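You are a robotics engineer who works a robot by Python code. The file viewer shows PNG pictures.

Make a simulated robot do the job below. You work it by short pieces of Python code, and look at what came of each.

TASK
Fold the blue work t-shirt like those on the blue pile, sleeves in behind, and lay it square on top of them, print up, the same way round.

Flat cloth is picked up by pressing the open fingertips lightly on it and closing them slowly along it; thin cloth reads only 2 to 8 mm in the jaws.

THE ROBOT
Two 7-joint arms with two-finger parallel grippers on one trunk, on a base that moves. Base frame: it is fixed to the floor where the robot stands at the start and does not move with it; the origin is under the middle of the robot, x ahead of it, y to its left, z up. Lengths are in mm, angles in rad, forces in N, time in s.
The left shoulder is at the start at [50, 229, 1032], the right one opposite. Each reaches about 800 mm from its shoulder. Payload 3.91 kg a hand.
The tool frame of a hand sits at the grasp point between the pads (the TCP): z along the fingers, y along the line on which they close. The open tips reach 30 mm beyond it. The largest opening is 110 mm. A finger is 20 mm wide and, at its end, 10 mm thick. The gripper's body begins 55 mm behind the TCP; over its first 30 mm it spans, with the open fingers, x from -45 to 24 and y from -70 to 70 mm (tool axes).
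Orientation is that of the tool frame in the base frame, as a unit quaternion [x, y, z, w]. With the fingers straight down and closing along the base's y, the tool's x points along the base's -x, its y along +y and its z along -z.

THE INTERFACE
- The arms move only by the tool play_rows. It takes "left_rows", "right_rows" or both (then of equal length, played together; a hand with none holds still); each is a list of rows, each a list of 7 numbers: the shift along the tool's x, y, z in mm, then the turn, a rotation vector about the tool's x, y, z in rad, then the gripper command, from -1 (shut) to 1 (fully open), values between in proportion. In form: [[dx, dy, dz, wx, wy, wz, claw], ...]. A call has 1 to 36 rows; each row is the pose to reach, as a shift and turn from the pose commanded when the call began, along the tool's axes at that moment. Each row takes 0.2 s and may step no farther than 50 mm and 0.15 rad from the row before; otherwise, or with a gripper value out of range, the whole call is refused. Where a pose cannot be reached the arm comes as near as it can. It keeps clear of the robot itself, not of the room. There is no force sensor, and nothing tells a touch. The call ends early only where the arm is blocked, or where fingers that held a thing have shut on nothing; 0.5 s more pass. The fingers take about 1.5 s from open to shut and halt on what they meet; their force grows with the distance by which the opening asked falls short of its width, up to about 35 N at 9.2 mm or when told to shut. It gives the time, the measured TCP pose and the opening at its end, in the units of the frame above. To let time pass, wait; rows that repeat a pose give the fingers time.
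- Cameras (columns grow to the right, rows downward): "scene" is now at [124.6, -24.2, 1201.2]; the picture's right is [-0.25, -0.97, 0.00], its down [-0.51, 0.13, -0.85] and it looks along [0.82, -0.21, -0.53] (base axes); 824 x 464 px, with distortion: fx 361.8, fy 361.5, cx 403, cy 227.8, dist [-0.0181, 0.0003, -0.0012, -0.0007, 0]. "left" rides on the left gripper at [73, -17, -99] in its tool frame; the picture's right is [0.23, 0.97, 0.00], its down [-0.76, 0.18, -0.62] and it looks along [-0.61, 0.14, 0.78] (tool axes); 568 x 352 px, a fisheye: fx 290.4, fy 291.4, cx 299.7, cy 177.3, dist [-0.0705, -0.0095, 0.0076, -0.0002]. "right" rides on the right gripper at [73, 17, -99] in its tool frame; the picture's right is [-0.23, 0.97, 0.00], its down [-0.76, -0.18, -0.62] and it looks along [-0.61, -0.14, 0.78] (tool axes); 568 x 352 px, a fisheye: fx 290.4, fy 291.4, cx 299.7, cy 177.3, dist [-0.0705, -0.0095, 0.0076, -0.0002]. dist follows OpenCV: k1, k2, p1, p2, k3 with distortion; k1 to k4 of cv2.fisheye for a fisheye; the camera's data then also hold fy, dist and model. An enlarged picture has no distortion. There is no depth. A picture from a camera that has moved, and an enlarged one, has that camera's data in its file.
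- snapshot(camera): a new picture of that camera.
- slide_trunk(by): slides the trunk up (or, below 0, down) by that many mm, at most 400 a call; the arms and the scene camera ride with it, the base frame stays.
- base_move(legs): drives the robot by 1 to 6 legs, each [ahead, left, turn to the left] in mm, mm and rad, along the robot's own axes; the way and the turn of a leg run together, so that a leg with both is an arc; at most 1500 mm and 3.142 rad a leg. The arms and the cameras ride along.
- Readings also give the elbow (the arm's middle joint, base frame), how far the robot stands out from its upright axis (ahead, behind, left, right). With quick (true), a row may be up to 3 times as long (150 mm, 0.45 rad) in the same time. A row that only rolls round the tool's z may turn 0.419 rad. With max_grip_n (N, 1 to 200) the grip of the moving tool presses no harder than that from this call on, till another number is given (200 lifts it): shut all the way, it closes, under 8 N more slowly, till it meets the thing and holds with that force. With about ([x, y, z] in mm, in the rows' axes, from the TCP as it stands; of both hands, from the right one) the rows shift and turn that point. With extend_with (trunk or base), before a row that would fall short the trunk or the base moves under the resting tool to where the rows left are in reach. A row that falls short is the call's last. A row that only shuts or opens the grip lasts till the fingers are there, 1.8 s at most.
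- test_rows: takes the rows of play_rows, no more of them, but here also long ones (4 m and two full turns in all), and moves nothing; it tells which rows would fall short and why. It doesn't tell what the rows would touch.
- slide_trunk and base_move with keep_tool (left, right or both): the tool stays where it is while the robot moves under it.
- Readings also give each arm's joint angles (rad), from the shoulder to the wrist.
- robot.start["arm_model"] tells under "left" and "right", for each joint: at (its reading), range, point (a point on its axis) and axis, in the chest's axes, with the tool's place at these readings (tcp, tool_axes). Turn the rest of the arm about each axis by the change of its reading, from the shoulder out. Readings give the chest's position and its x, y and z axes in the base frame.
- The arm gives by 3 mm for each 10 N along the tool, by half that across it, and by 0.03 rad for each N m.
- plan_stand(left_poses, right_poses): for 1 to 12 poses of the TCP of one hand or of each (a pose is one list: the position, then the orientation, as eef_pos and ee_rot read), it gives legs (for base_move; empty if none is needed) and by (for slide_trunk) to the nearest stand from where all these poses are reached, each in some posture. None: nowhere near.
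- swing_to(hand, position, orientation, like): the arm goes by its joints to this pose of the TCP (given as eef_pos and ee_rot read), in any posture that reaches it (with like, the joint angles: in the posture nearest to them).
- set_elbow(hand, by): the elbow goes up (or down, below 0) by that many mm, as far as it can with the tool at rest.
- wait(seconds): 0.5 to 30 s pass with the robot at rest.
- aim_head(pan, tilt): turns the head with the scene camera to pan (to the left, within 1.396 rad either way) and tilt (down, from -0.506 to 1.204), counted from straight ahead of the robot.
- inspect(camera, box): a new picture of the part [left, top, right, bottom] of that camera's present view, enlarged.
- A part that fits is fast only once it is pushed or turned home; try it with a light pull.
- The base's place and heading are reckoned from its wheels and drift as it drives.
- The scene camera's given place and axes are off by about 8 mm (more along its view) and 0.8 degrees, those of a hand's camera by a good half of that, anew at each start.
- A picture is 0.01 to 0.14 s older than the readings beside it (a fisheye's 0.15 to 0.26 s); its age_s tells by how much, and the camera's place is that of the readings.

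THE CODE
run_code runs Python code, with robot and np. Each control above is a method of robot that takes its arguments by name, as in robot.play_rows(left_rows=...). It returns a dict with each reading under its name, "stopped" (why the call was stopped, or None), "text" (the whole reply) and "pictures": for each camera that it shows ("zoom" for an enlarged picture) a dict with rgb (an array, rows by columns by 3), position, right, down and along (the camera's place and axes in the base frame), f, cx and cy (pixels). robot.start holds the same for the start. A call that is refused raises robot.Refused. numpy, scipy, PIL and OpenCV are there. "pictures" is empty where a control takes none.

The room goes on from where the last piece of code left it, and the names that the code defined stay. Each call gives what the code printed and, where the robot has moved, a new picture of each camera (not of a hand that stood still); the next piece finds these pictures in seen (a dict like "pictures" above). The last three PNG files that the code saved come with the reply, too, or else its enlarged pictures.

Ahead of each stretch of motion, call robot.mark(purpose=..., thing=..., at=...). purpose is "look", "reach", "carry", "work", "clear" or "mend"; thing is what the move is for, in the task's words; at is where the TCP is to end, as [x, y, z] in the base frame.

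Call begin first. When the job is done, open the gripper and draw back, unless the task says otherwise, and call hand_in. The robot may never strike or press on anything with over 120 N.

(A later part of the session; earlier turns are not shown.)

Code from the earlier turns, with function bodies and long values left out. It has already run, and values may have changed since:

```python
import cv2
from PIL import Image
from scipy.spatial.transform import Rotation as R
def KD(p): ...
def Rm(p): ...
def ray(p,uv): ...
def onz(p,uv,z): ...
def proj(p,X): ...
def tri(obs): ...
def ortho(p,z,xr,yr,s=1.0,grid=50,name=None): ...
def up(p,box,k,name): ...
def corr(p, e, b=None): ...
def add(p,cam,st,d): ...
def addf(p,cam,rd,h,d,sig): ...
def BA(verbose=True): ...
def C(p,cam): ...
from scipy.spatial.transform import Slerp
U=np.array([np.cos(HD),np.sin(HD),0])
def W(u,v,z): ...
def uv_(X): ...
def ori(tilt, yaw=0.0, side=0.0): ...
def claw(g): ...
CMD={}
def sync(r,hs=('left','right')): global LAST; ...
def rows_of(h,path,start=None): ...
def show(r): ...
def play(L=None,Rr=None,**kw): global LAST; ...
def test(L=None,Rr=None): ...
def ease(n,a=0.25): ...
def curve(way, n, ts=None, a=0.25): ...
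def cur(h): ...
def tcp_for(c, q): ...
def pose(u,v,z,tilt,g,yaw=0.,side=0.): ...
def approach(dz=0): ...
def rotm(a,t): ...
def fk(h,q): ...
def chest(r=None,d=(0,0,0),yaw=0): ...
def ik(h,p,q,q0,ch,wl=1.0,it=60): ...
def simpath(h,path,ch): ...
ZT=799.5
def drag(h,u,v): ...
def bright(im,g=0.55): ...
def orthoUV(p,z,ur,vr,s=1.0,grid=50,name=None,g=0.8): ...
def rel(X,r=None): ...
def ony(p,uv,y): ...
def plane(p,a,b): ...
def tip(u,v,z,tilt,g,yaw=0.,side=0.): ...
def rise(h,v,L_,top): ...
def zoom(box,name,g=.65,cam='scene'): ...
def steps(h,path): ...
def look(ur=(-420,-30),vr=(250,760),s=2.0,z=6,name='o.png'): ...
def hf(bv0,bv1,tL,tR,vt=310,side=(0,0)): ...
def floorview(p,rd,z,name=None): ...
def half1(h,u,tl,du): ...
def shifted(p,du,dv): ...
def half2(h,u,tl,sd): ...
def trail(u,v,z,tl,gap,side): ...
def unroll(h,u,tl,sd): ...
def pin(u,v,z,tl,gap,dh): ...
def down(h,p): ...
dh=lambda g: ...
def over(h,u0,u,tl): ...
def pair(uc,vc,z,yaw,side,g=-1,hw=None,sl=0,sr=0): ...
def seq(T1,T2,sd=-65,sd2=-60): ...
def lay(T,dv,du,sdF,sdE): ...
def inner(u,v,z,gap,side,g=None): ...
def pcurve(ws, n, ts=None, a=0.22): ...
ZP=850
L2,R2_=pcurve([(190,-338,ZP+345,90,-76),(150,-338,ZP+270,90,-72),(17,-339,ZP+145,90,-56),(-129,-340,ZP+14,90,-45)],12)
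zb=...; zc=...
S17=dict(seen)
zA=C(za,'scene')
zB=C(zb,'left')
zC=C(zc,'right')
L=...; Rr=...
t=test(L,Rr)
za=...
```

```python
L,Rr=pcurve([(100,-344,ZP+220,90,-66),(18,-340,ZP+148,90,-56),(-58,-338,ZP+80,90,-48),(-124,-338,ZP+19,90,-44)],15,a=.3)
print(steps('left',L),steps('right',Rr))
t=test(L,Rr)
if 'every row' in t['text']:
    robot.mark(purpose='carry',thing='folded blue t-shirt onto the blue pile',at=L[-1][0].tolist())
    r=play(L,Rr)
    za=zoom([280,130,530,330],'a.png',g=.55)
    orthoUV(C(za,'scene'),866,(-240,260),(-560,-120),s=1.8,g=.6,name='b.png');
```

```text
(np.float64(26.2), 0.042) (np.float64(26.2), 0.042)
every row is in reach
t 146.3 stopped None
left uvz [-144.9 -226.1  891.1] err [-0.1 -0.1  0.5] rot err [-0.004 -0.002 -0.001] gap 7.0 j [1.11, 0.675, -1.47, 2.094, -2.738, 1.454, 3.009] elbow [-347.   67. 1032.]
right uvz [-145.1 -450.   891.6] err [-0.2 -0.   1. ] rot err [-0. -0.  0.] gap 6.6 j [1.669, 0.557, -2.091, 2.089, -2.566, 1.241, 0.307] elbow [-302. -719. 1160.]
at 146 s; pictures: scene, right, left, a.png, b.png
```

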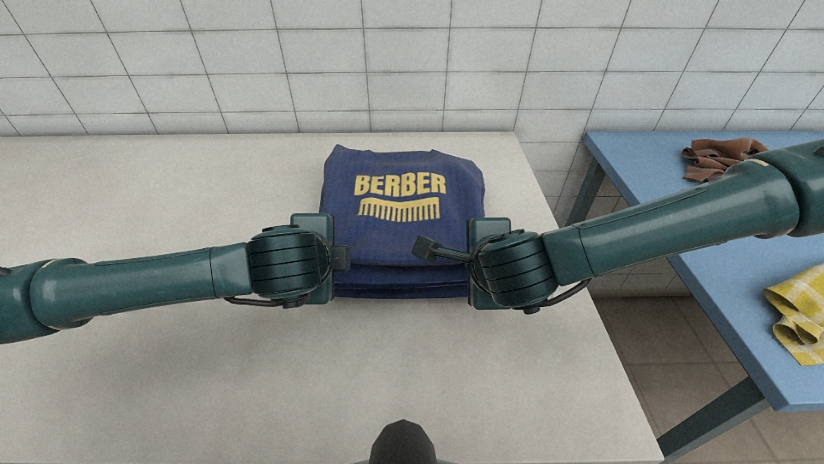

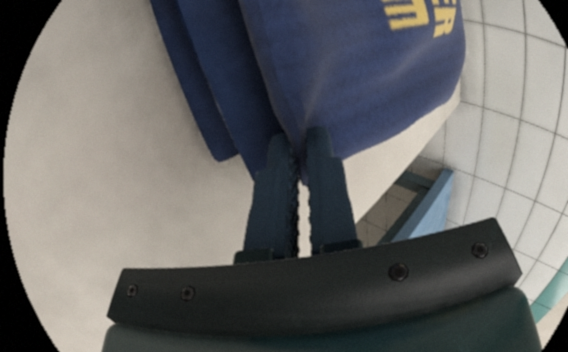

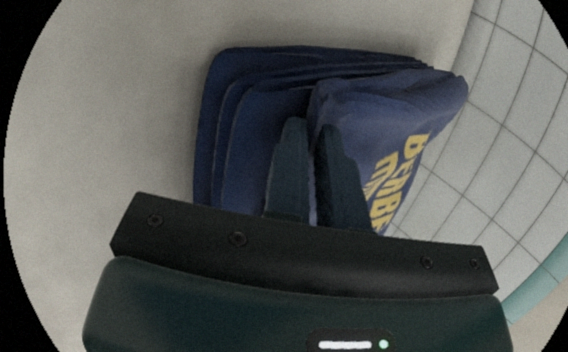

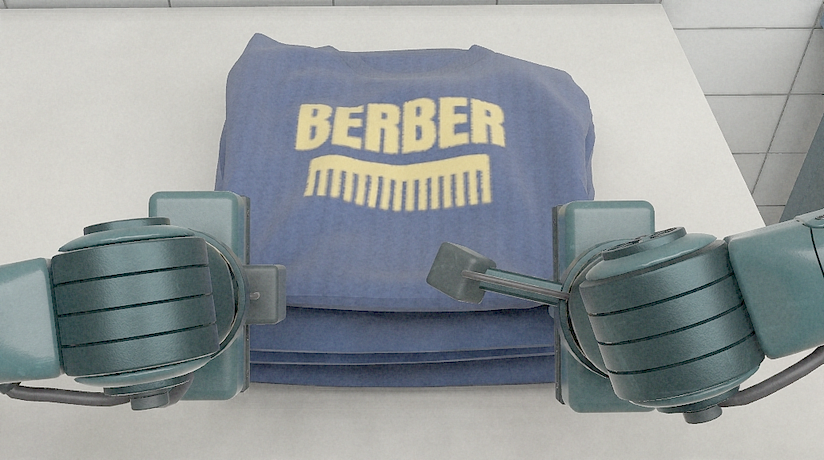

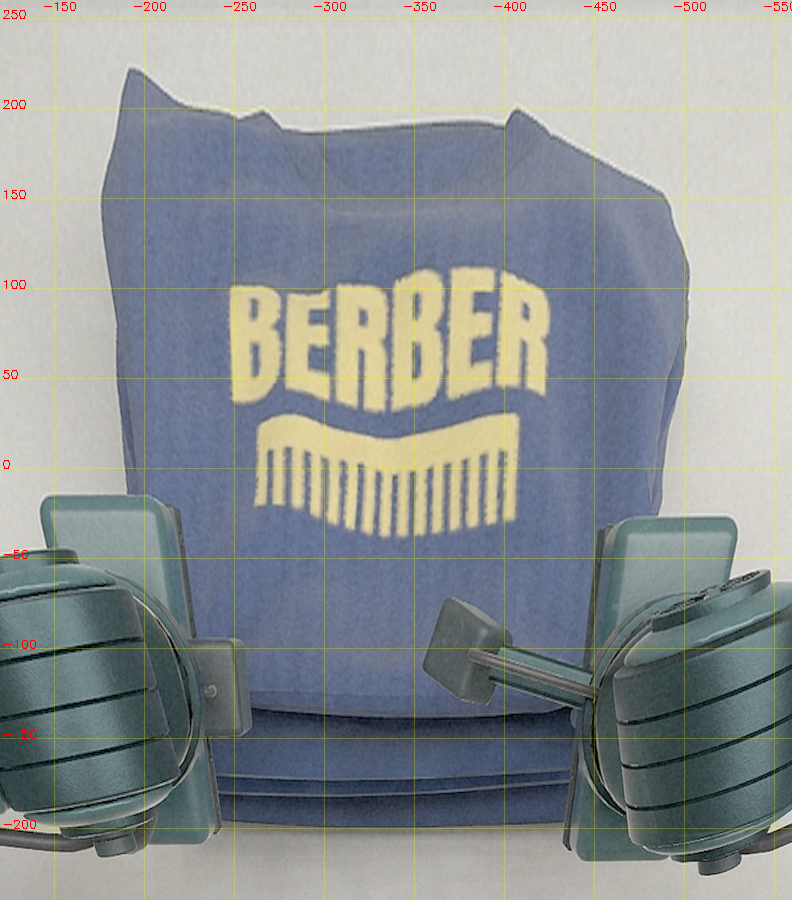

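```python
S18=dict(seen)
zb=zoom([270,10,490,230],'b.png',g=.5,cam='left');zc=zoom([270,0,490,200],'c.png',g=.5,cam='right');zd=zoom([170,20,380,230],'d.png',g=.5,cam='left')
```

```text
at 146 s; pictures: b.png, c.png, d.png
```

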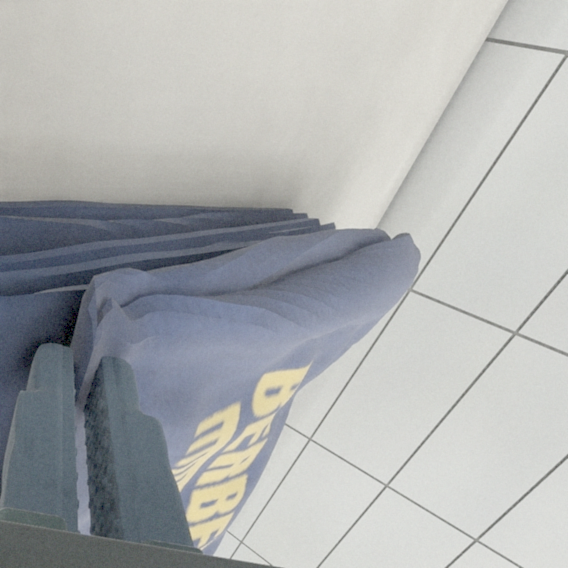

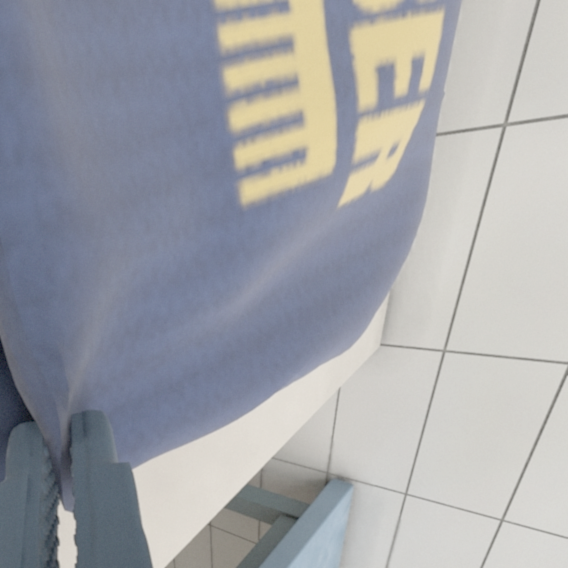

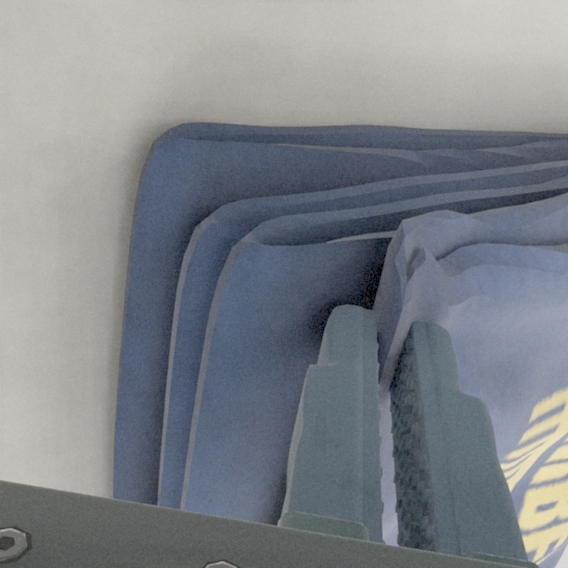

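```python
zA=C(za,'scene');zB=C(zb,'left');zC=C(zc,'right');zD=C(zd,'left')
for n,o in(('comb BR',[(zA,(492,202)),(zC,(243,207))]),('comb TR',[(zA,(488,154)),(zC,(332,175))]),('R bottom',[(zA,(506,148)),(zC,(338,207))]),('B bottom',[(zA,(295,149)),(zB,(264,372))]),('B top',[(zA,(301,105)),(zB,(308,367))]),('comb TL',[(zA,(311,158)),(zB,(240,404))]),('shoulder L',[(zA,(256,34)),(zB,(406,234))])):
    X,e=tri(o);print(n,uv_(X).round(0),np.round(e,1).tolist())
print('pile FL in left cam',uv_(onz(zD,[(240,243),(200,400),(184,505)],846)).round(0).tolist())
print('own corner',uv_(onz(zD,[(403,221)],875)).round(0).tolist())
print(uv_(onz(zA,[(400,311)],880)).round(0),uv_(onz(zA,[(400,351)],847)).round(0))
print('pile ref print', uv_(onz(C(S17['scene'],'scene'),[(357.5,240.5),(442.5,239)],852)).round(0).tolist())
```

```text
comb BR [ -56. -405.  889.] [[2.1, 1.1], [2.7, -6.8]]
comb TR [  -1. -408.  890.] [[4.3, 1.3], [4.2, -12.5]]
R bottom [   7. -421.  889.] [[2.4, 1.0], [2.7, -6.3]]
B bottom [  20. -252.  879.] [[0.8, 1.0], [2.0, -0.5]]
B top [  66. -255.  887.] [[2.0, 2.3], [4.7, -1.3]]
comb TL [   5. -267.  881.] [[1.1, 1.7], [3.2, -0.6]]
shoulder L [ 222. -194.  863.] [[1.7, 1.3], [3.2, -1.6]]
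pile FL in left cam [[-150.0, -207.0, 846.0], [-157.0, -247.0, 846.0], [-159.0, -283.0, 846.0]]
own corner [[-135.0, -191.0, 875.0]]
[[-150. -337.  880.]] [[-157. -337.  847.]]
pile ref print [[-71.0, -264.0, 852.0], [-68.0, -409.0, 852.0]]
at 146 s; pictures: none, as the robot has not moved
```

```python
def low(u,v,z,yaw,side,gap,g=None):
    # pose by the lower finger's inner tip
    q=ori(0,yaw,side);return (W(u,v,z)-q.apply([0,-gap/2,30]),q,claw(gap) if g is None else g)
print(uv_(CMD['left'][0]+CMD['left'][1].apply([0,-3.5,30])).round(1))
def rel_(v,dy):
    w=[low(-131,v,ZP+15,90,-43.5,7,-1),low(-137,v,ZP+14,90,-43,7,-1),low(-138,v,ZP+14,90,-43,7,-1),low(-138,v,ZP+14,90,-43,20),low(-139,v,ZP+14,90,-42.5,30),low(-141,v,ZP+14,90,-42,34)]
    w+=curve([w[-1],low(-162,v,ZP+15,90+dy*.1,-40,36),low(-192,v,ZP+22,90+dy*.4,-35,38),low(-222,v+np.sign(v+338)*25,ZP+62,90+dy,-24,42)],9,ts=[0,2.5,5,9],a=.2)
    return w
L=rel_(-226,-20);Rr=rel_(-450,0)
print(steps('left',L),steps('right',Rr))
t=test(L,Rr)
if 'every row' in t['text']:
    r=play(L[:3],Rr[:3])
    robot.mark(purpose='clear',thing='folded blue t-shirt on the blue pile',at=L[-1][0].tolist())
    r=play(L[3:],Rr[3:])
    za=zoom([280,130,530,330],'a.png',g=.55)
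    orthoUV(C(za,'scene'),872,(-240,260),(-560,-120),s=1.8,g=.6,name='b.png');
```

```text
[-126.5 -226.   866.6]
(np.float64(16.4), 0.085) (np.float64(16.9), 0.058)
every row is in reach
t 147.2 stopped None
left uvz [-155.6 -226.1  888.5] err [ 0.3 -0.1  0.2] rot err [-0.003 -0.006 -0.002] gap 7.3 j [1.096, 0.681, -1.471, 2.122, -2.737, 1.477, 3.018] elbow [-349.   68. 1030.]
right uvz [-155.4 -449.9  888.4] err [0.5 0.1 0.1] rot err [-0.001 -0.003  0.   ] gap 6.8 j [1.663, 0.56, -2.091, 2.115, -2.56, 1.258, 0.318] elbow [-303. -720. 1159.]
t 150.1 stopped None
left uvz [-216.2 -204.5  948.8] err [-0.8 -1.1  0.9] rot err [-0.002 -0.002  0.003] gap 40.2 j [1.251, 0.853, -1.304, 2.267, -2.075, 1.497, 2.581] elbow [-367.  109. 1080.]
right uvz [-215.3 -475.1  947.7] err [-0.3 -0.1 -0.2] rot err [ 0.005 -0.006  0.006] gap 40.0 j [1.866, 0.723, -1.974, 2.257, -1.97, 1.258, 0.045] elbow [-338. -761. 1207.]
at 150 s; pictures: scene, right, left, a.png, b.png
```

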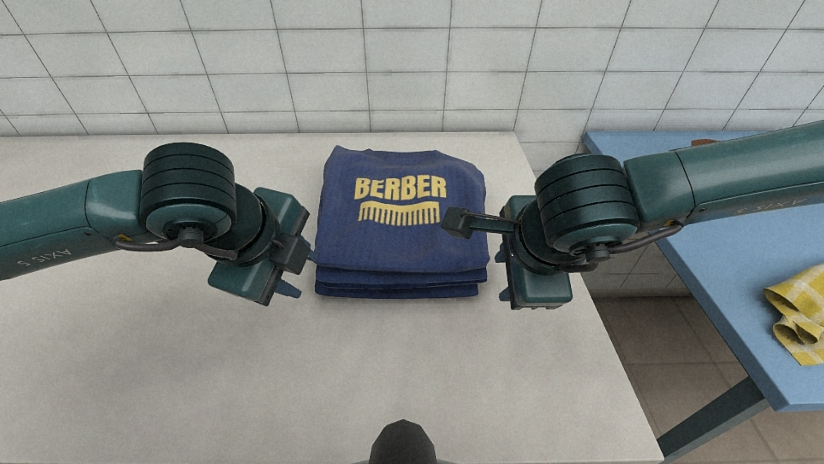

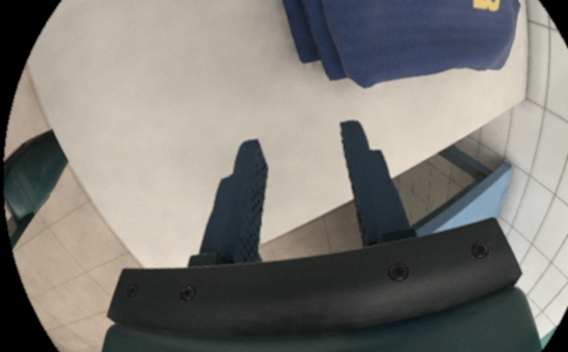

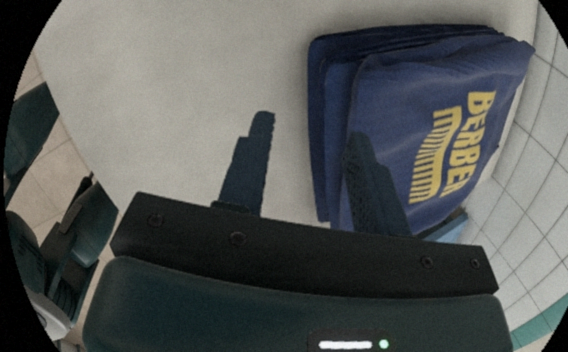

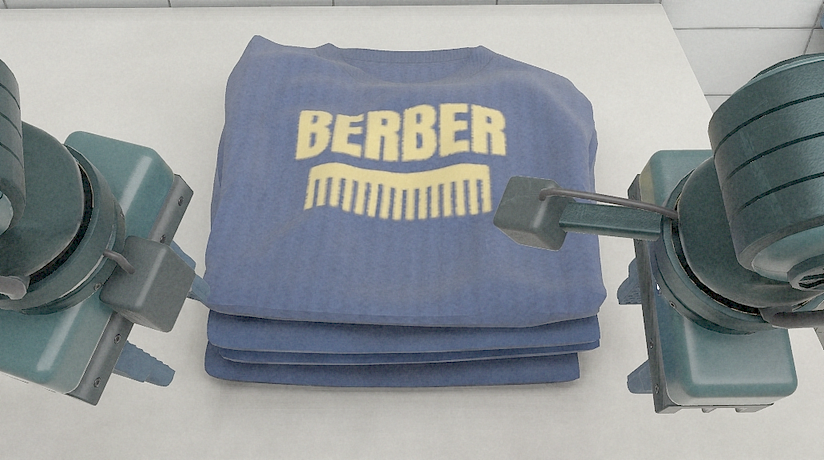

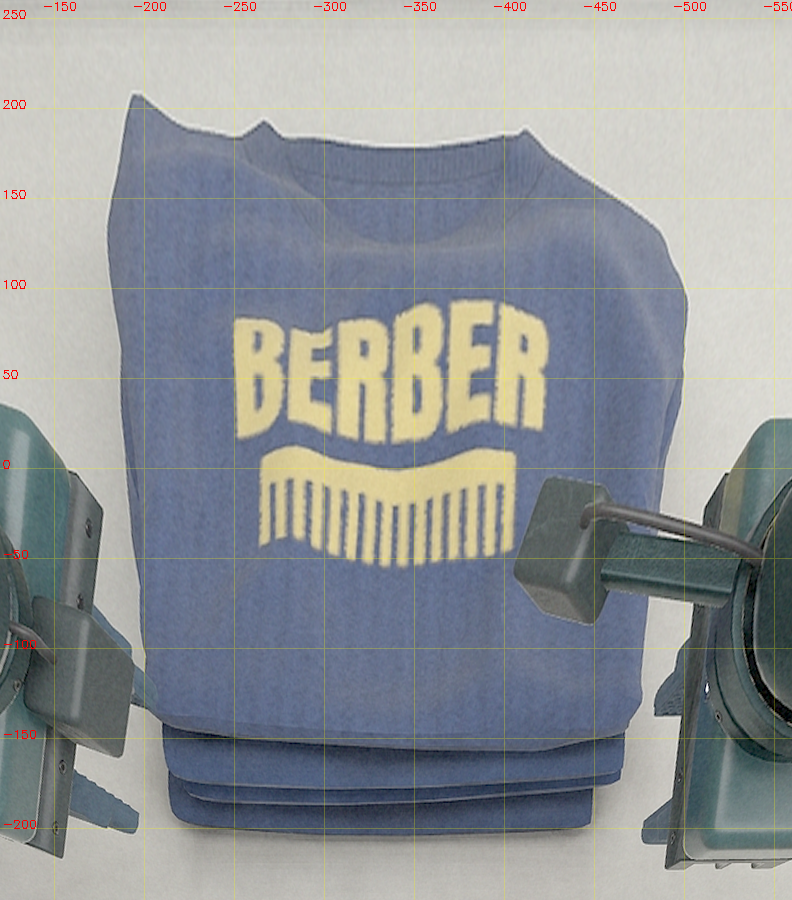

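```python
S19=dict(seen)
za=zoom([300,135,510,255],'a.png',g=.5);zb=zoom([290,0,550,260],'b.png',g=.5,cam='left');zc=zoom([330,0,550,140],'c.png',g=.5,cam='right')
```

```text
at 150 s; pictures: a.png, b.png, c.png
```

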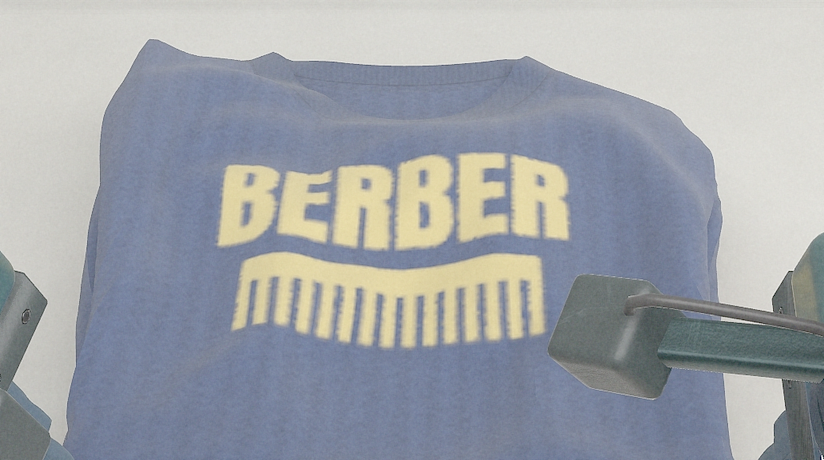

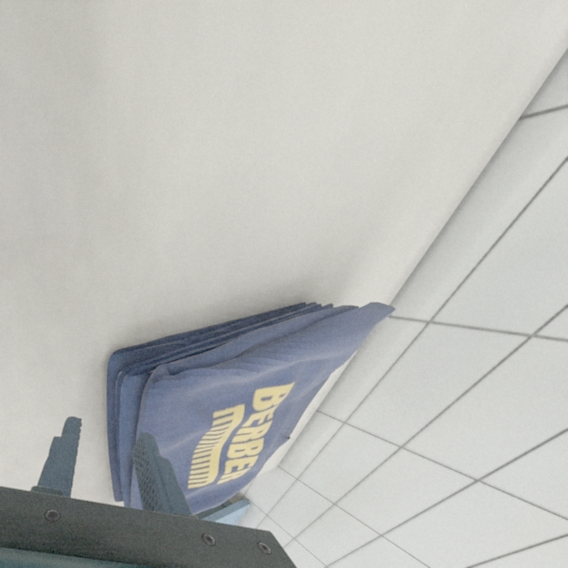

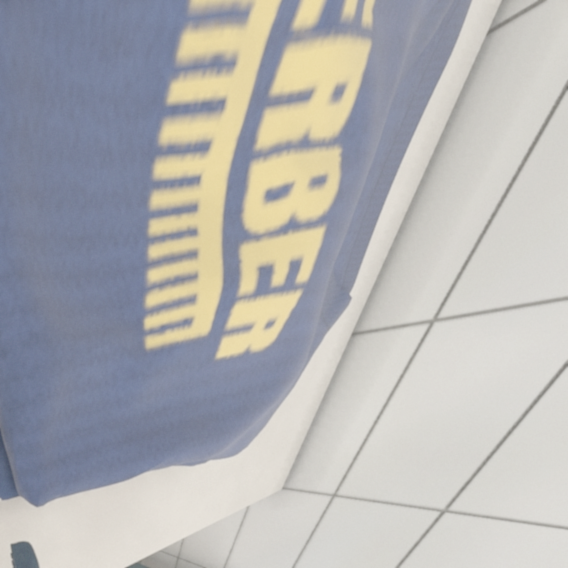

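```python
zA=C(za,'scene');zB=C(zb,'left');zC=C(zc,'right');sc=C(S19['scene'],'scene')
for n,o in(('comb BR',[(zA,(546,333)),(zC,(145,349)),(zB,(189,489))]),('R bot',[(zA,(569,239)),(zC,(216,359))]),('R top',[(zA,(566,168)),(zC,(268,346))]),('neck R',[(zA,(525,57)),(zC,(352,297)),(zB,(290,437))]),('shoulder L',[(zA,(152,40)),(zB,(394,306))]),('B top',[(zA,(226,166)),(zB,(294,382))]),('B bot',[(zA,(218,246)),(zB,(254,389))]),('comb BL',[(zA,(232,331)),(zB,(214,412))]),('bulge R',[(zA,(712,152)),(zC,(232,455))]),('bulge R2',[(zA,(672,112)),(zC,(262,425))]),('FR',[(sc,(489,262)),(zC,(40,505))]),('FL',[(sc,(315,262)),(zB,(160,366))])):
    X,e=tri(o);print(n,uv_(X).round(0),np.round(e,1).tolist())
# overlay the pile's former outline
pts=np.array([W(u,v,848) for u,v in[(-150,-203),(168,-194),(174,-471),(-150,-474),(-150,-203)]])
out=[]
for z_,zz in((zA,za),(zB,zb),(zC,zc)):
    im=bright(zz['rgb'],.5).copy()
    for dz,col in((0,(255,0,0)),(25,(0,255,0))):
        q=proj(z_,np.vstack([np.linspace(a,b,30) for a,b in zip(pts[:-1],pts[1:])])+[0,0,dz])
        for x,y in q:
            if abs(x)<3000: cv2.circle(im,(int(x),int(y)),1,col,-1)
    out.append(im)
Image.fromarray(out[0]).save('a.png');Image.fromarray(np.hstack(out[1:])).save('b.png')
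```

```text
comb BR [ -52. -407.  879.] [[5.3, -0.8], [0.5, -4.8], [-0.2, -0.2]]
R bot [  22. -424.  873.] [[5.5, -1.5], [-0.3, -4.5]]
R top [  85. -428.  868.] [[4.2, -0.9], [0.2, -3.5]]
neck R [ 206. -415.  859.] [[3.9, 2.2], [6.8, -4.4], [-0.9, -0.6]]
shoulder L [ 191. -199.  880.] [[0.8, 1.0], [0.9, -0.3]]
B top [  60. -254.  887.] [[0.8, 1.7], [1.0, -0.1]]
B bot [  10. -254.  875.] [[0.9, 3.4], [1.6, -0.0]]
comb BL [ -49. -265.  876.] [[0.2, 0.5], [0.2, 0.0]]
bulge R [ 105. -510.  861.] [[7.5, 4.5], [4.5, -4.8]]
bulge R2 [ 172. -501.  843.] [[7.5, 2.4], [3.3, -4.9]]
FR [-130. -478.  869.] [[1.8, -2.2], [-5.1, -3.6]]
FL [-120. -201.  857.] [[0.2, -1.1], [-1.8, -0.2]]
at 150 s; pictures: a.png, b.png
```

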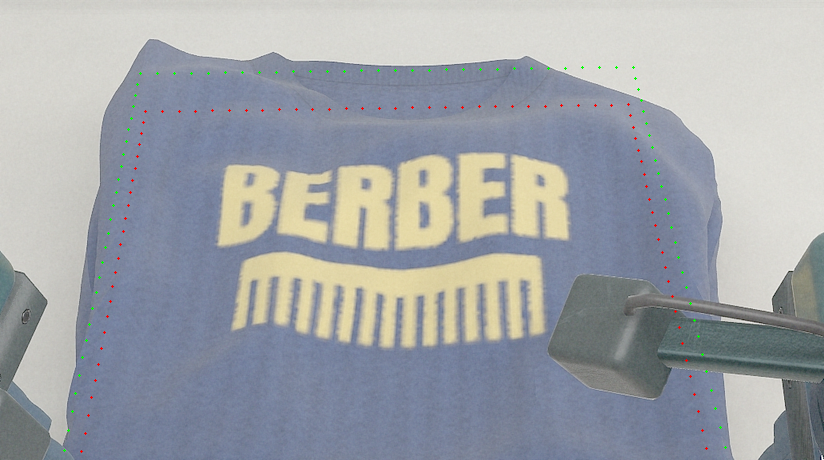

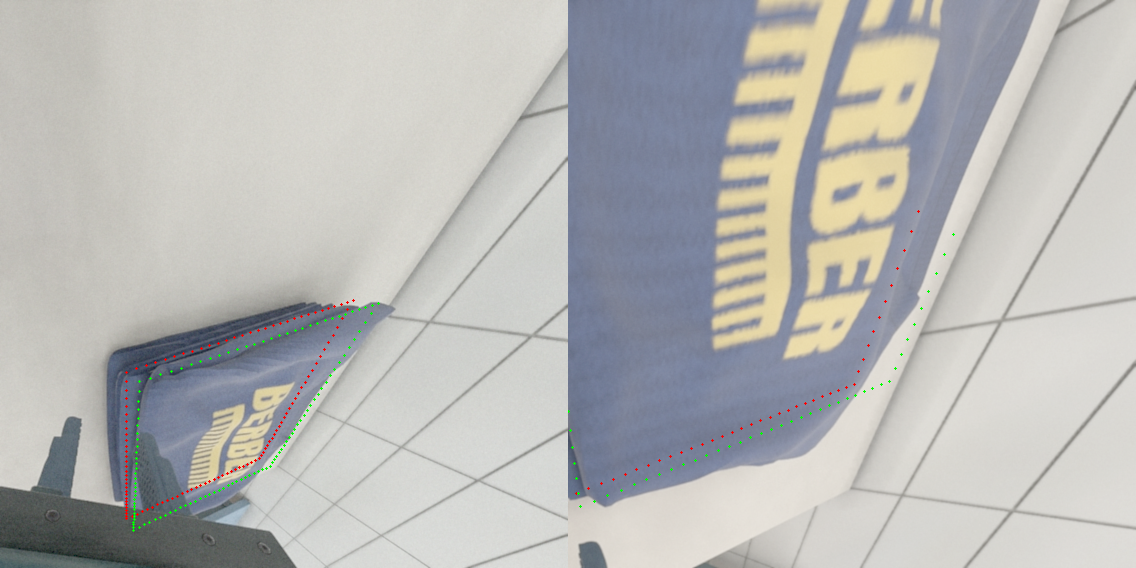

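```python
e=tip(60,-575,ZT+85,62,claw(30),yaw=45)
c=cur('right')
mid=((c[0]+e[0])/2+W(0,-40,25)-W(0,0,0),Slerp([0,1],R.concatenate([c[1],e[1]]))(.5),claw(35))
Rr=curve([c,mid,e],14)
print(steps('right',Rr))
t=test(None,Rr+[tip(90,-480,ZT+62,62,0,yaw=45),tip(140,-480,ZT+62,62,0,yaw=45)])
for o in simpath('right',Rr[::4]+[e],chest()):print(o)
t=test(None,Rr)
if 'every row' in t['text']:
    robot.mark(purpose='mend',thing='overhanging right shoulder of the folded t-shirt',at=e[0].tolist())
    r=play(None,Rr)
```

```text
(np.float64(31.4), 0.112)
every row is in reach
([1.73, 0.78, -1.83, 2.24, -2.0, 1.33, -0.02], 0, 0.0, np.float64(0.27))
([1.52, 1.07, -1.62, 2.01, -1.88, 1.01, -0.31], 0, 0.0, np.float64(0.5))
([1.31, 1.03, -1.44, 1.6, -1.49, 0.69, -0.6], 0, 0.0, np.float64(0.91))
([1.08, 0.81, -1.21, 1.14, -1.04, 0.59, -1.01], 0, 0.0, np.float64(1.11))
([1.05, 0.78, -1.16, 1.1, -1.03, 0.6, -1.04], 0, 0.0, np.float64(1.07))
every row is in reach
t 153.4 stopped None
left uvz [-216.  -204.4  948.3] err [-0.6 -1.   0.4] rot err [ 0.    -0.001  0.003] gap 40.2 j [1.25, 0.853, -1.304, 2.265, -2.077, 1.497, 2.583] elbow [-367.  109. 1080.]
right uvz [  41.4 -593.4  897.8] err [ 0.1  0.3 -0.8] rot err [0.004 0.003 0.   ] gap 30.6 j [1.173, 0.803, -1.396, 1.101, -0.792, 0.525, -1.143] elbow [-362. -779. 1058.]
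at 153 s; pictures: scene, right
```

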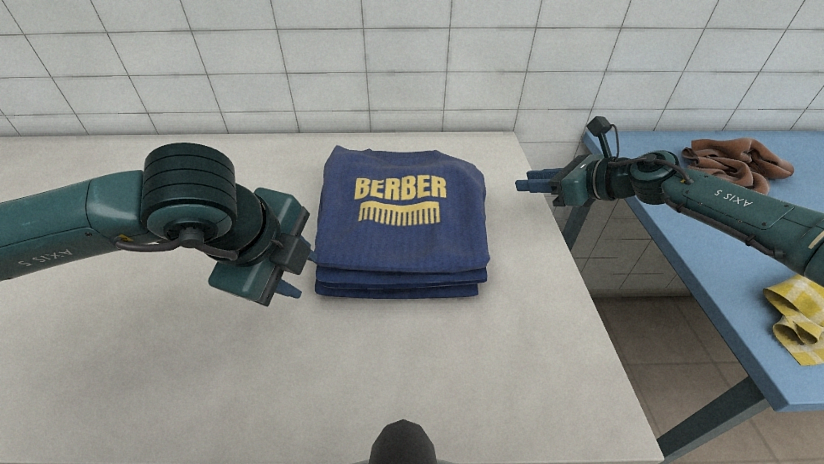

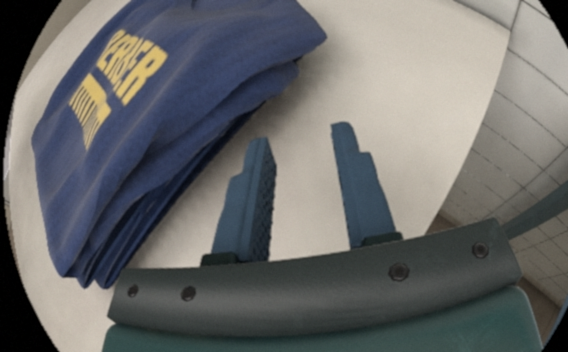

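```python
S20=dict(seen)
zc=zoom([140,0,350,190],'a.png',g=.5,cam='right');zd=zoom([30,90,240,300],'b.png',g=.5,cam='right');za=zoom([420,140,540,290],'c.png',g=.5)
```

```text
at 153 s; pictures: a.png, b.png, c.png
```

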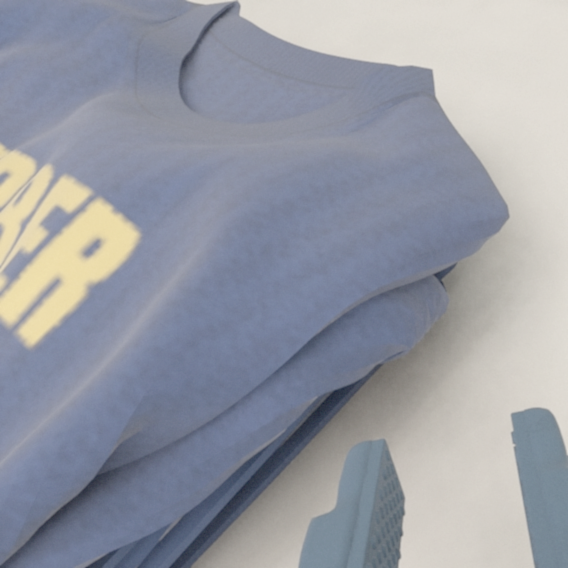

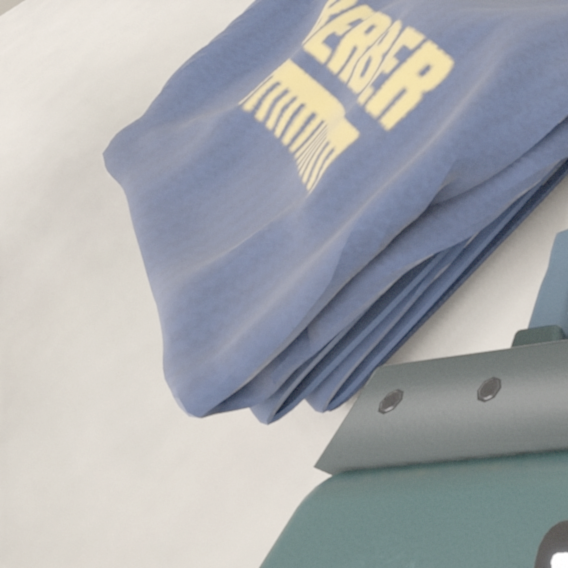

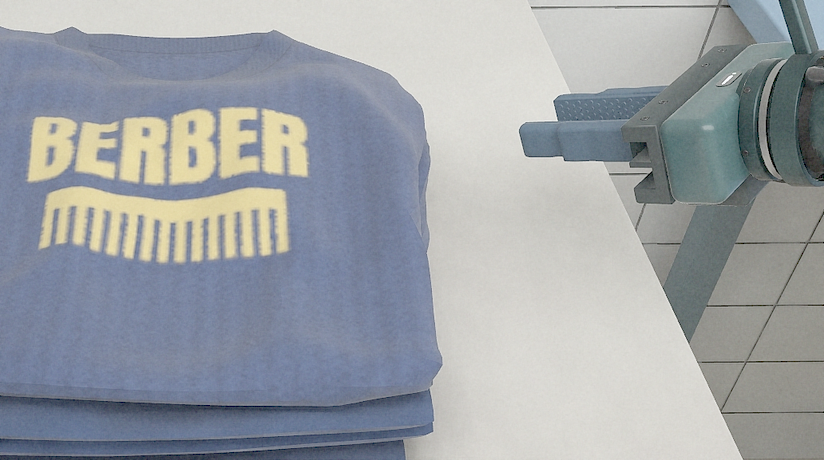

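```python
zA=C(za,'scene');zC=C(zc,'right');zD=C(zd,'right')
def epi(p1,uv1,p2,zs):
    return [(z,uv_(onz(p1,[uv1],z))[0].round(0).tolist(),proj(p2,onz(p1,[uv1],z))[0].round(0).tolist()) for z in zs]
for n,p_,uv in(('shoulder',zC,(509,215)),('hem corner',zC,(447,297)),('hem2',zC,(405,354)),('neck',zC,(433,69)),('top edge mid',zC,(300,350)),('hem edge mid',zC,(250,455)),('FR',zD,(200,416))):
    print(n,epi(p_,uv,zA,(825,835,845,855,865)))
print(tri([(zC,(433,69)),(zA,(274,31))]))
X,e=tri([(zC,(30,346)),(zA,(308,176))]);print('R bot',uv_(X).round(0),e)
X,e=tri([(zC,(433,69)),(zA,(274,31))]);print('neck R',uv_(X).round(0),e)
```

```text
shoulder [(825, [188.0, -488.0, 825.0], [373.0, 84.0]), (835, [179.0, -497.0, 835.0], [387.0, 80.0]), (845, [170.0, -505.0, 845.0], [402.0, 75.0]), (855, [161.0, -513.0, 855.0], [418.0, 70.0]), (865, [152.0, -521.0, 865.0], [434.0, 65.0])]
hem corner [(825, [138.0, -493.0, 825.0], [389.0, 125.0]), (835, [131.0, -501.0, 835.0], [403.0, 118.0]), (845, [125.0, -509.0, 845.0], [418.0, 112.0]), (855, [119.0, -517.0, 855.0], [434.0, 105.0]), (865, [112.0, -525.0, 865.0], [449.0, 98.0])]
hem2 [(825, [105.0, -497.0, 825.0], [401.0, 153.0]), (835, [100.0, -504.0, 835.0], [415.0, 145.0]), (845, [96.0, -512.0, 845.0], [430.0, 137.0]), (855, [91.0, -520.0, 855.0], [445.0, 129.0]), (865, [87.0, -528.0, 865.0], [461.0, 121.0])]
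neck [(825, [258.0, -384.0, 825.0], [230.0, 35.0]), (835, [245.0, -398.0, 835.0], [249.0, 32.0]), (845, [232.0, -412.0, 845.0], [268.0, 30.0]), (855, [219.0, -426.0, 855.0], [288.0, 27.0]), (865, [206.0, -439.0, 865.0], [309.0, 24.0])]
top edge mid [(825, [82.0, -453.0, 825.0], [341.0, 174.0]), (835, [79.0, -463.0, 835.0], [358.0, 165.0]), (845, [76.0, -473.0, 845.0], [376.0, 156.0]), (855, [72.0, -483.0, 855.0], [394.0, 147.0]), (865, [69.0, -493.0, 865.0], [413.0, 138.0])]
hem edge mid [(825, [32.0, -473.0, 825.0], [380.0, 222.0]), (835, [32.0, -482.0, 835.0], [396.0, 211.0]), (845, [31.0, -491.0, 845.0], [413.0, 199.0]), (855, [31.0, -500.0, 855.0], [430.0, 188.0]), (865, [30.0, -509.0, 865.0], [447.0, 176.0])]
FR [(825, [-203.0, -403.0, 825.0], [303.0, 540.0]), (835, [-191.0, -416.0, 835.0], [329.0, 508.0]), (845, [-179.0, -429.0, 845.0], [354.0, 475.0]), (855, [-167.0, -442.0, 855.0], [379.0, 442.0]), (865, [-154.0, -454.0, 865.0], [404.0, 410.0])]
(array([ 1084.42086635, -1169.41562787,   847.16802168]), [array([-0.1,  2.1]), array([-0.2, -1.1])])
R bot [  11. -419.  882.] [array([1.2, 3.7]), array([-0.9, -1.9])]
neck R [ 228. -416.  847.] [array([-0.1,  2.1]), array([-0.2, -1.1])]
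at 153 s; pictures: none, as the robot has not moved
```

```python
def nud(u,v,z,g=14): return tip(u,v,z,68,claw(g),yaw=48)
Rr=curve([cur('right'),nud(105,-548,850),nud(112,-524,847),nud(112,-497,853)],10,ts=[0,3.5,6,10],a=.2)
print(steps('right',Rr))
t=test(None,Rr+[nud(110,-478,858)])
if 'every row' in t['text']:
    robot.mark(purpose='mend',thing='overhanging right edge of the folded t-shirt',at=nud(110,-478,858)[0].tolist())
    r=play(None,Rr)
    za=zoom([300,135,540,310],'a.png',g=.5);zc=zoom([120,0,440,260],'b.png',g=.5,cam='right')
```

```text
(np.float64(22.6), 0.04)
every row is in reach
t 155.8 stopped None
left uvz [-216.  -204.4  948.3] err [-0.6 -1.   0.4] rot err [-0.    -0.002  0.004] gap 40.2 j [1.25, 0.853, -1.304, 2.265, -2.077, 1.497, 2.583] elbow [-367.  109. 1080.]
right uvz [  93.  -517.6  864.1] err [-0.4  0.1 -0.1] rot err [ 0.002  0.004 -0.001] gap 14.4 j [1.1, 0.419, -1.199, 0.618, -0.693, 0.646, -1.477] elbow [-313. -679. 1018.]
at 156 s; pictures: scene, right, a.png, b.png
```

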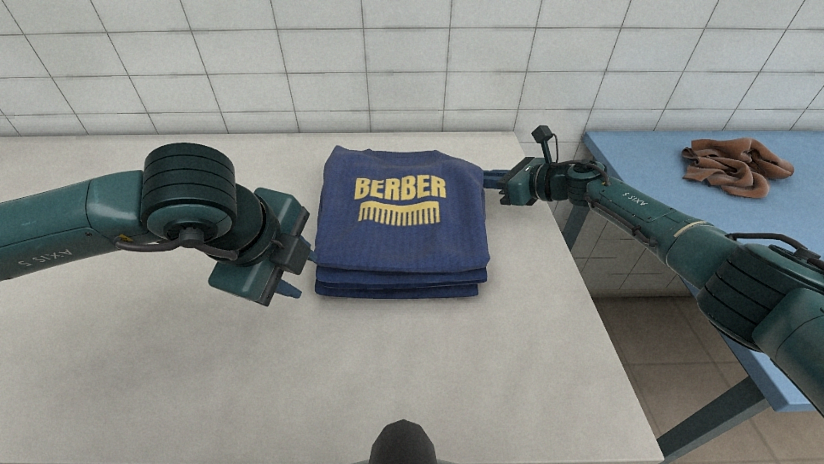

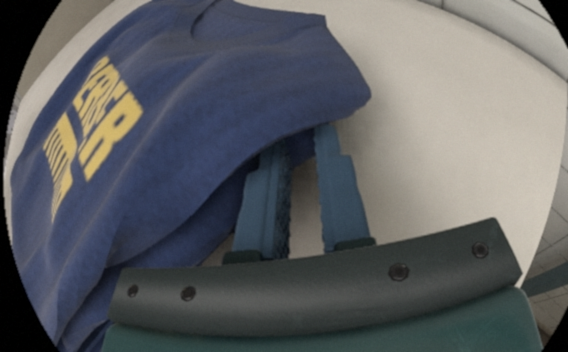

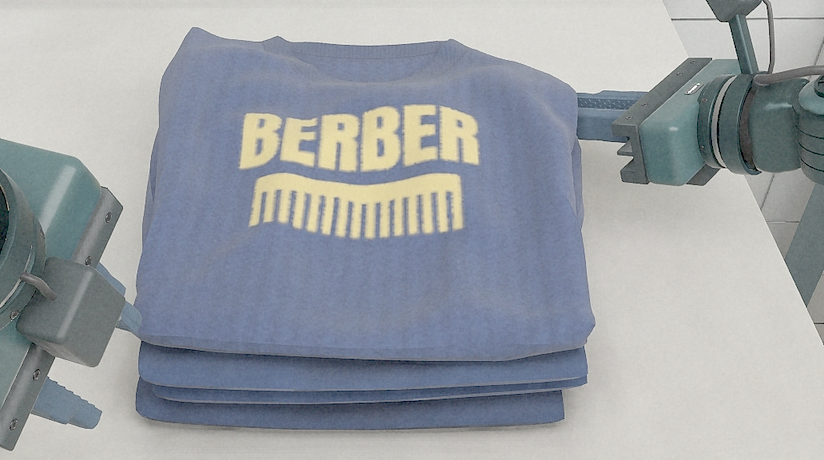

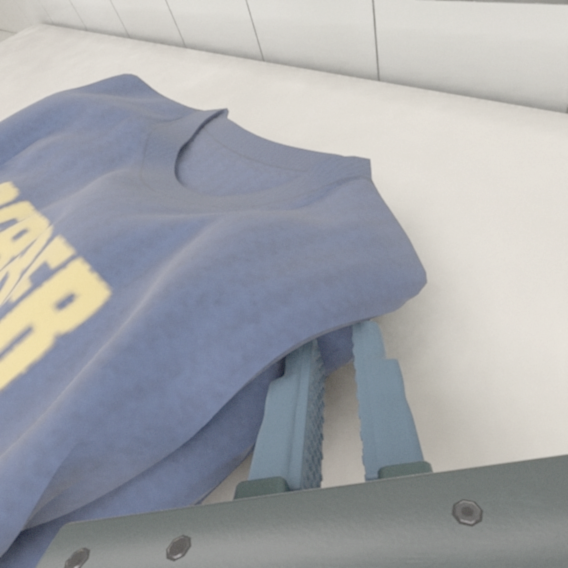

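```python
Rr=curve([cur('right'),nud(110,-474,859)],4)
r=play(None,Rr)
za=zoom([300,135,540,310],'a.png',g=.5);zc=zoom([100,0,440,290],'b.png',g=.5,cam='right')
```

```text
t 157.1 stopped None
left uvz [-216.  -204.5  948.3] err [-0.6 -1.1  0.4] rot err [-0.    -0.002  0.004] gap 40.2 j [1.25, 0.853, -1.304, 2.265, -2.077, 1.497, 2.583] elbow [-367.  109. 1080.]
right uvz [  91.1 -494.1  870.2] err [-0.3  0.5 -0. ] rot err [-0.     0.005 -0.003] gap 14.2 j [1.107, 0.422, -1.239, 0.702, -0.721, 0.572, -1.403] elbow [-312. -679. 1020.]
at 157 s; pictures: scene, right, a.png, b.png
```

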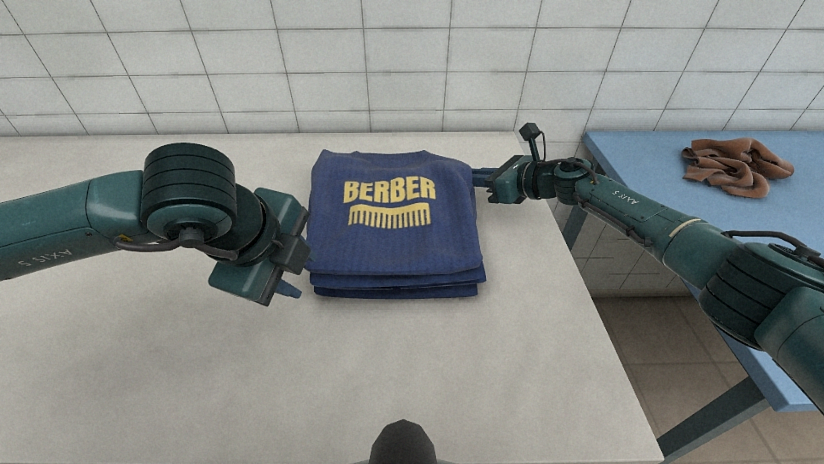

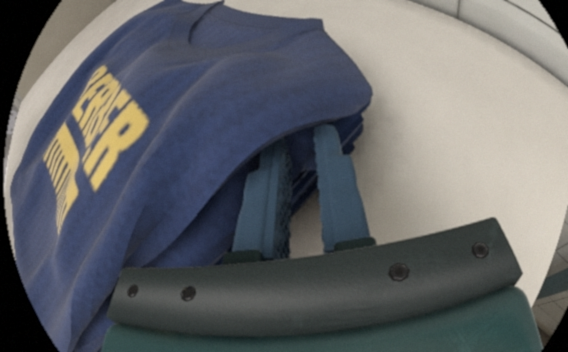

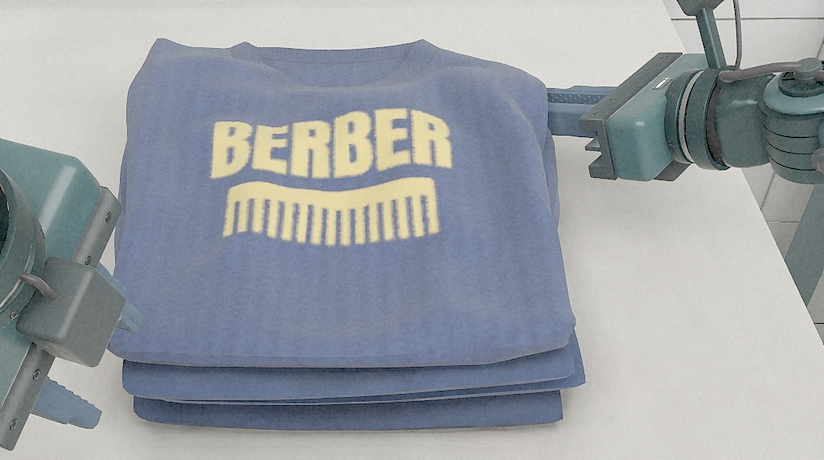

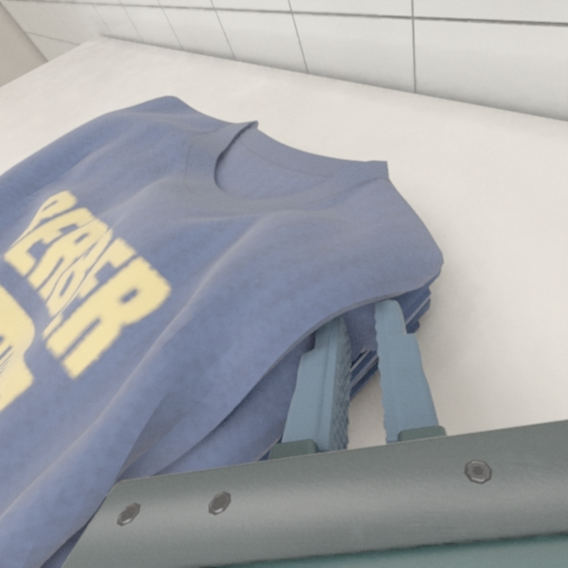

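```python
S21=dict(seen);zA=C(za,'scene')
a=orthoUV(zA,872,(-240,260),(-560,-120),s=1.5,g=.6);b=orthoUV(zA,846,(-240,260),(-560,-120),s=1.5,g=.6)
Image.fromarray(np.hstack([a,b])).save('a.png')
print('pile top front corners',uv_(onz(zA,[(122,380),(585,381),(350,401)],846)).round(0).tolist())
print('bottom',uv_(onz(zA,[(134,410),(562,418),(350,430)],803)).round(0).tolist())
zb=zoom([280,0,550,260],'b.png',g=.5,cam='left')
pl=robot.snapshot(camera='left')['pictures']['left'];up(dict(pl,rgb=bright(pl['rgb'])),(290,0,560,260),3,'c.png')
```

```text
pile top front corners [[-150.0, -196.0, 846.0], [-151.0, -471.0, 846.0], [-166.0, -332.0, 846.0]]
bottom [[-140.0, -194.0, 803.0], [-147.0, -464.0, 803.0], [-156.0, -331.0, 803.0]]
at 157 s; pictures: a.png, b.png, c.png
```

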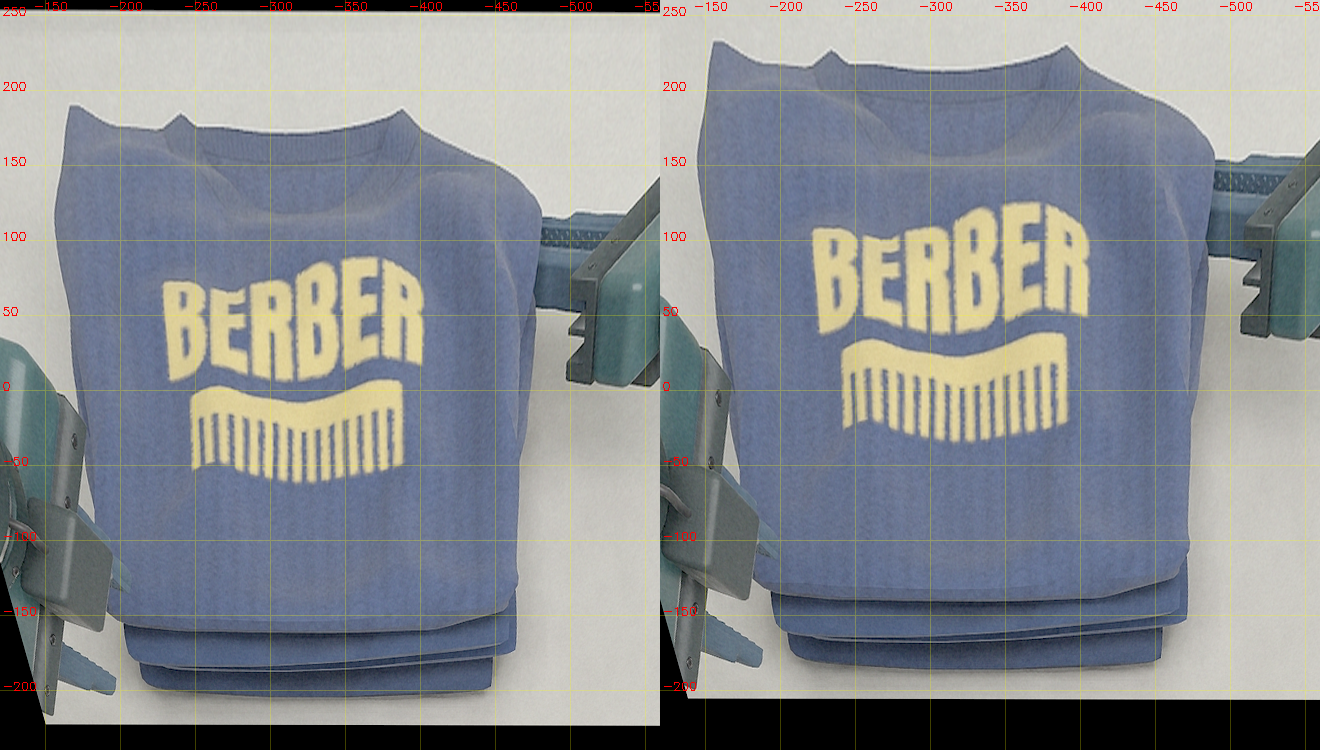

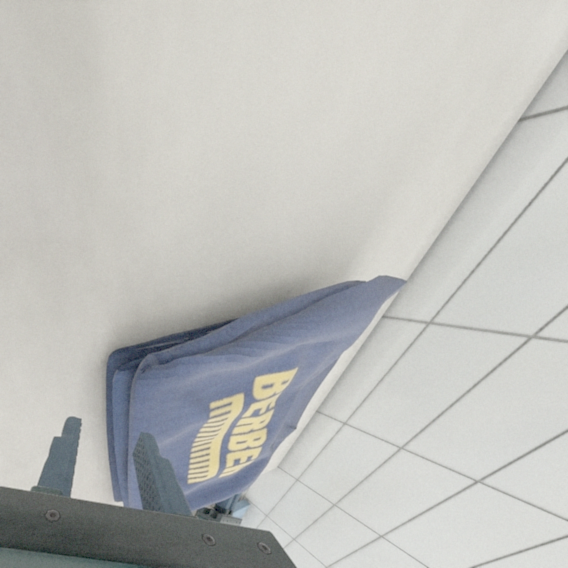

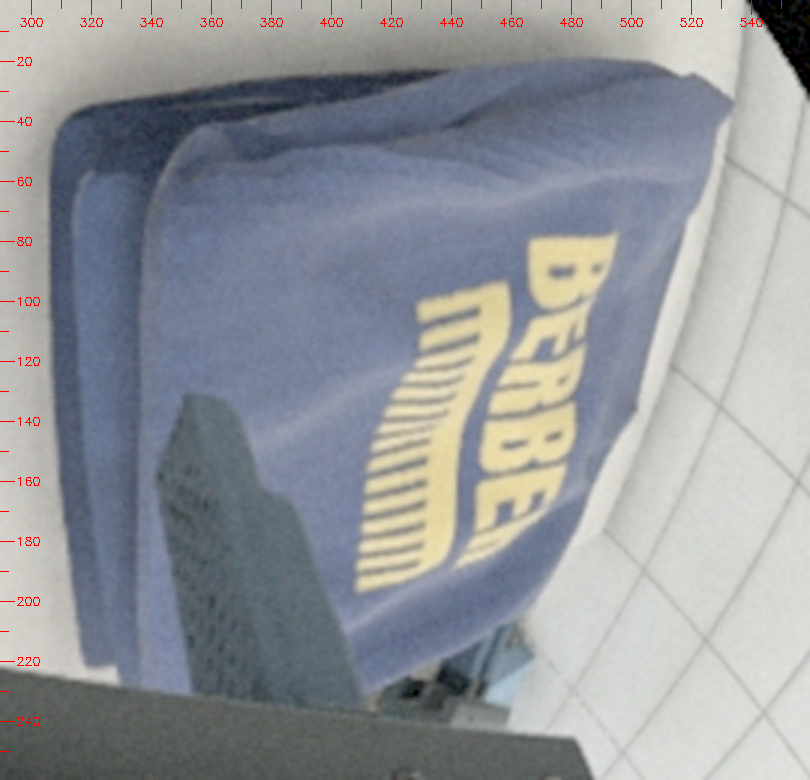

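```python
def nl(u,v,z,g=13): return tip(u,v,z,0,claw(g),yaw=42,side=-68)
e=nl(100,-110,868)
L=curve([cur('left'),tip(-110,-115,925,0,claw(30),yaw=58,side=-42),tip(30,-98,890,0,claw(16),yaw=46,side=-62),e],14,a=.25)
print(steps('left',L))
t=test(L+[nl(105,-190,862)],None)
if 'every row' in t['text']:
    robot.mark(purpose='mend',thing='overhanging left edge of the folded t-shirt',at=nl(105,-185,862)[0].tolist())
    r=play(L,None)
    za=zoom([270,125,540,310],'a.png',g=.5);zb=zoom([130,0,430,260],'b.png',g=.5,cam='left')
```

```text
(np.float64(34.4), 0.091)
every row is in reach
t 160.6 stopped None
left uvz [ 80.7 -89.6 879.6] err [-0.7 -0.3  0.4] rot err [-0.     0.001 -0.001] gap 13.3 j [1.019, 0.503, -0.857, 0.63, -0.99, 0.838, 0.141] elbow [-332.   25. 1009.]
right uvz [  91.1 -494.4  870.5] err [-0.3  0.2  0.3] rot err [-0.     0.005 -0.003] gap 14.3 j [1.108, 0.422, -1.237, 0.702, -0.721, 0.574, -1.403] elbow [-311. -680. 1019.]
at 161 s; pictures: scene, left, a.png, b.png
```

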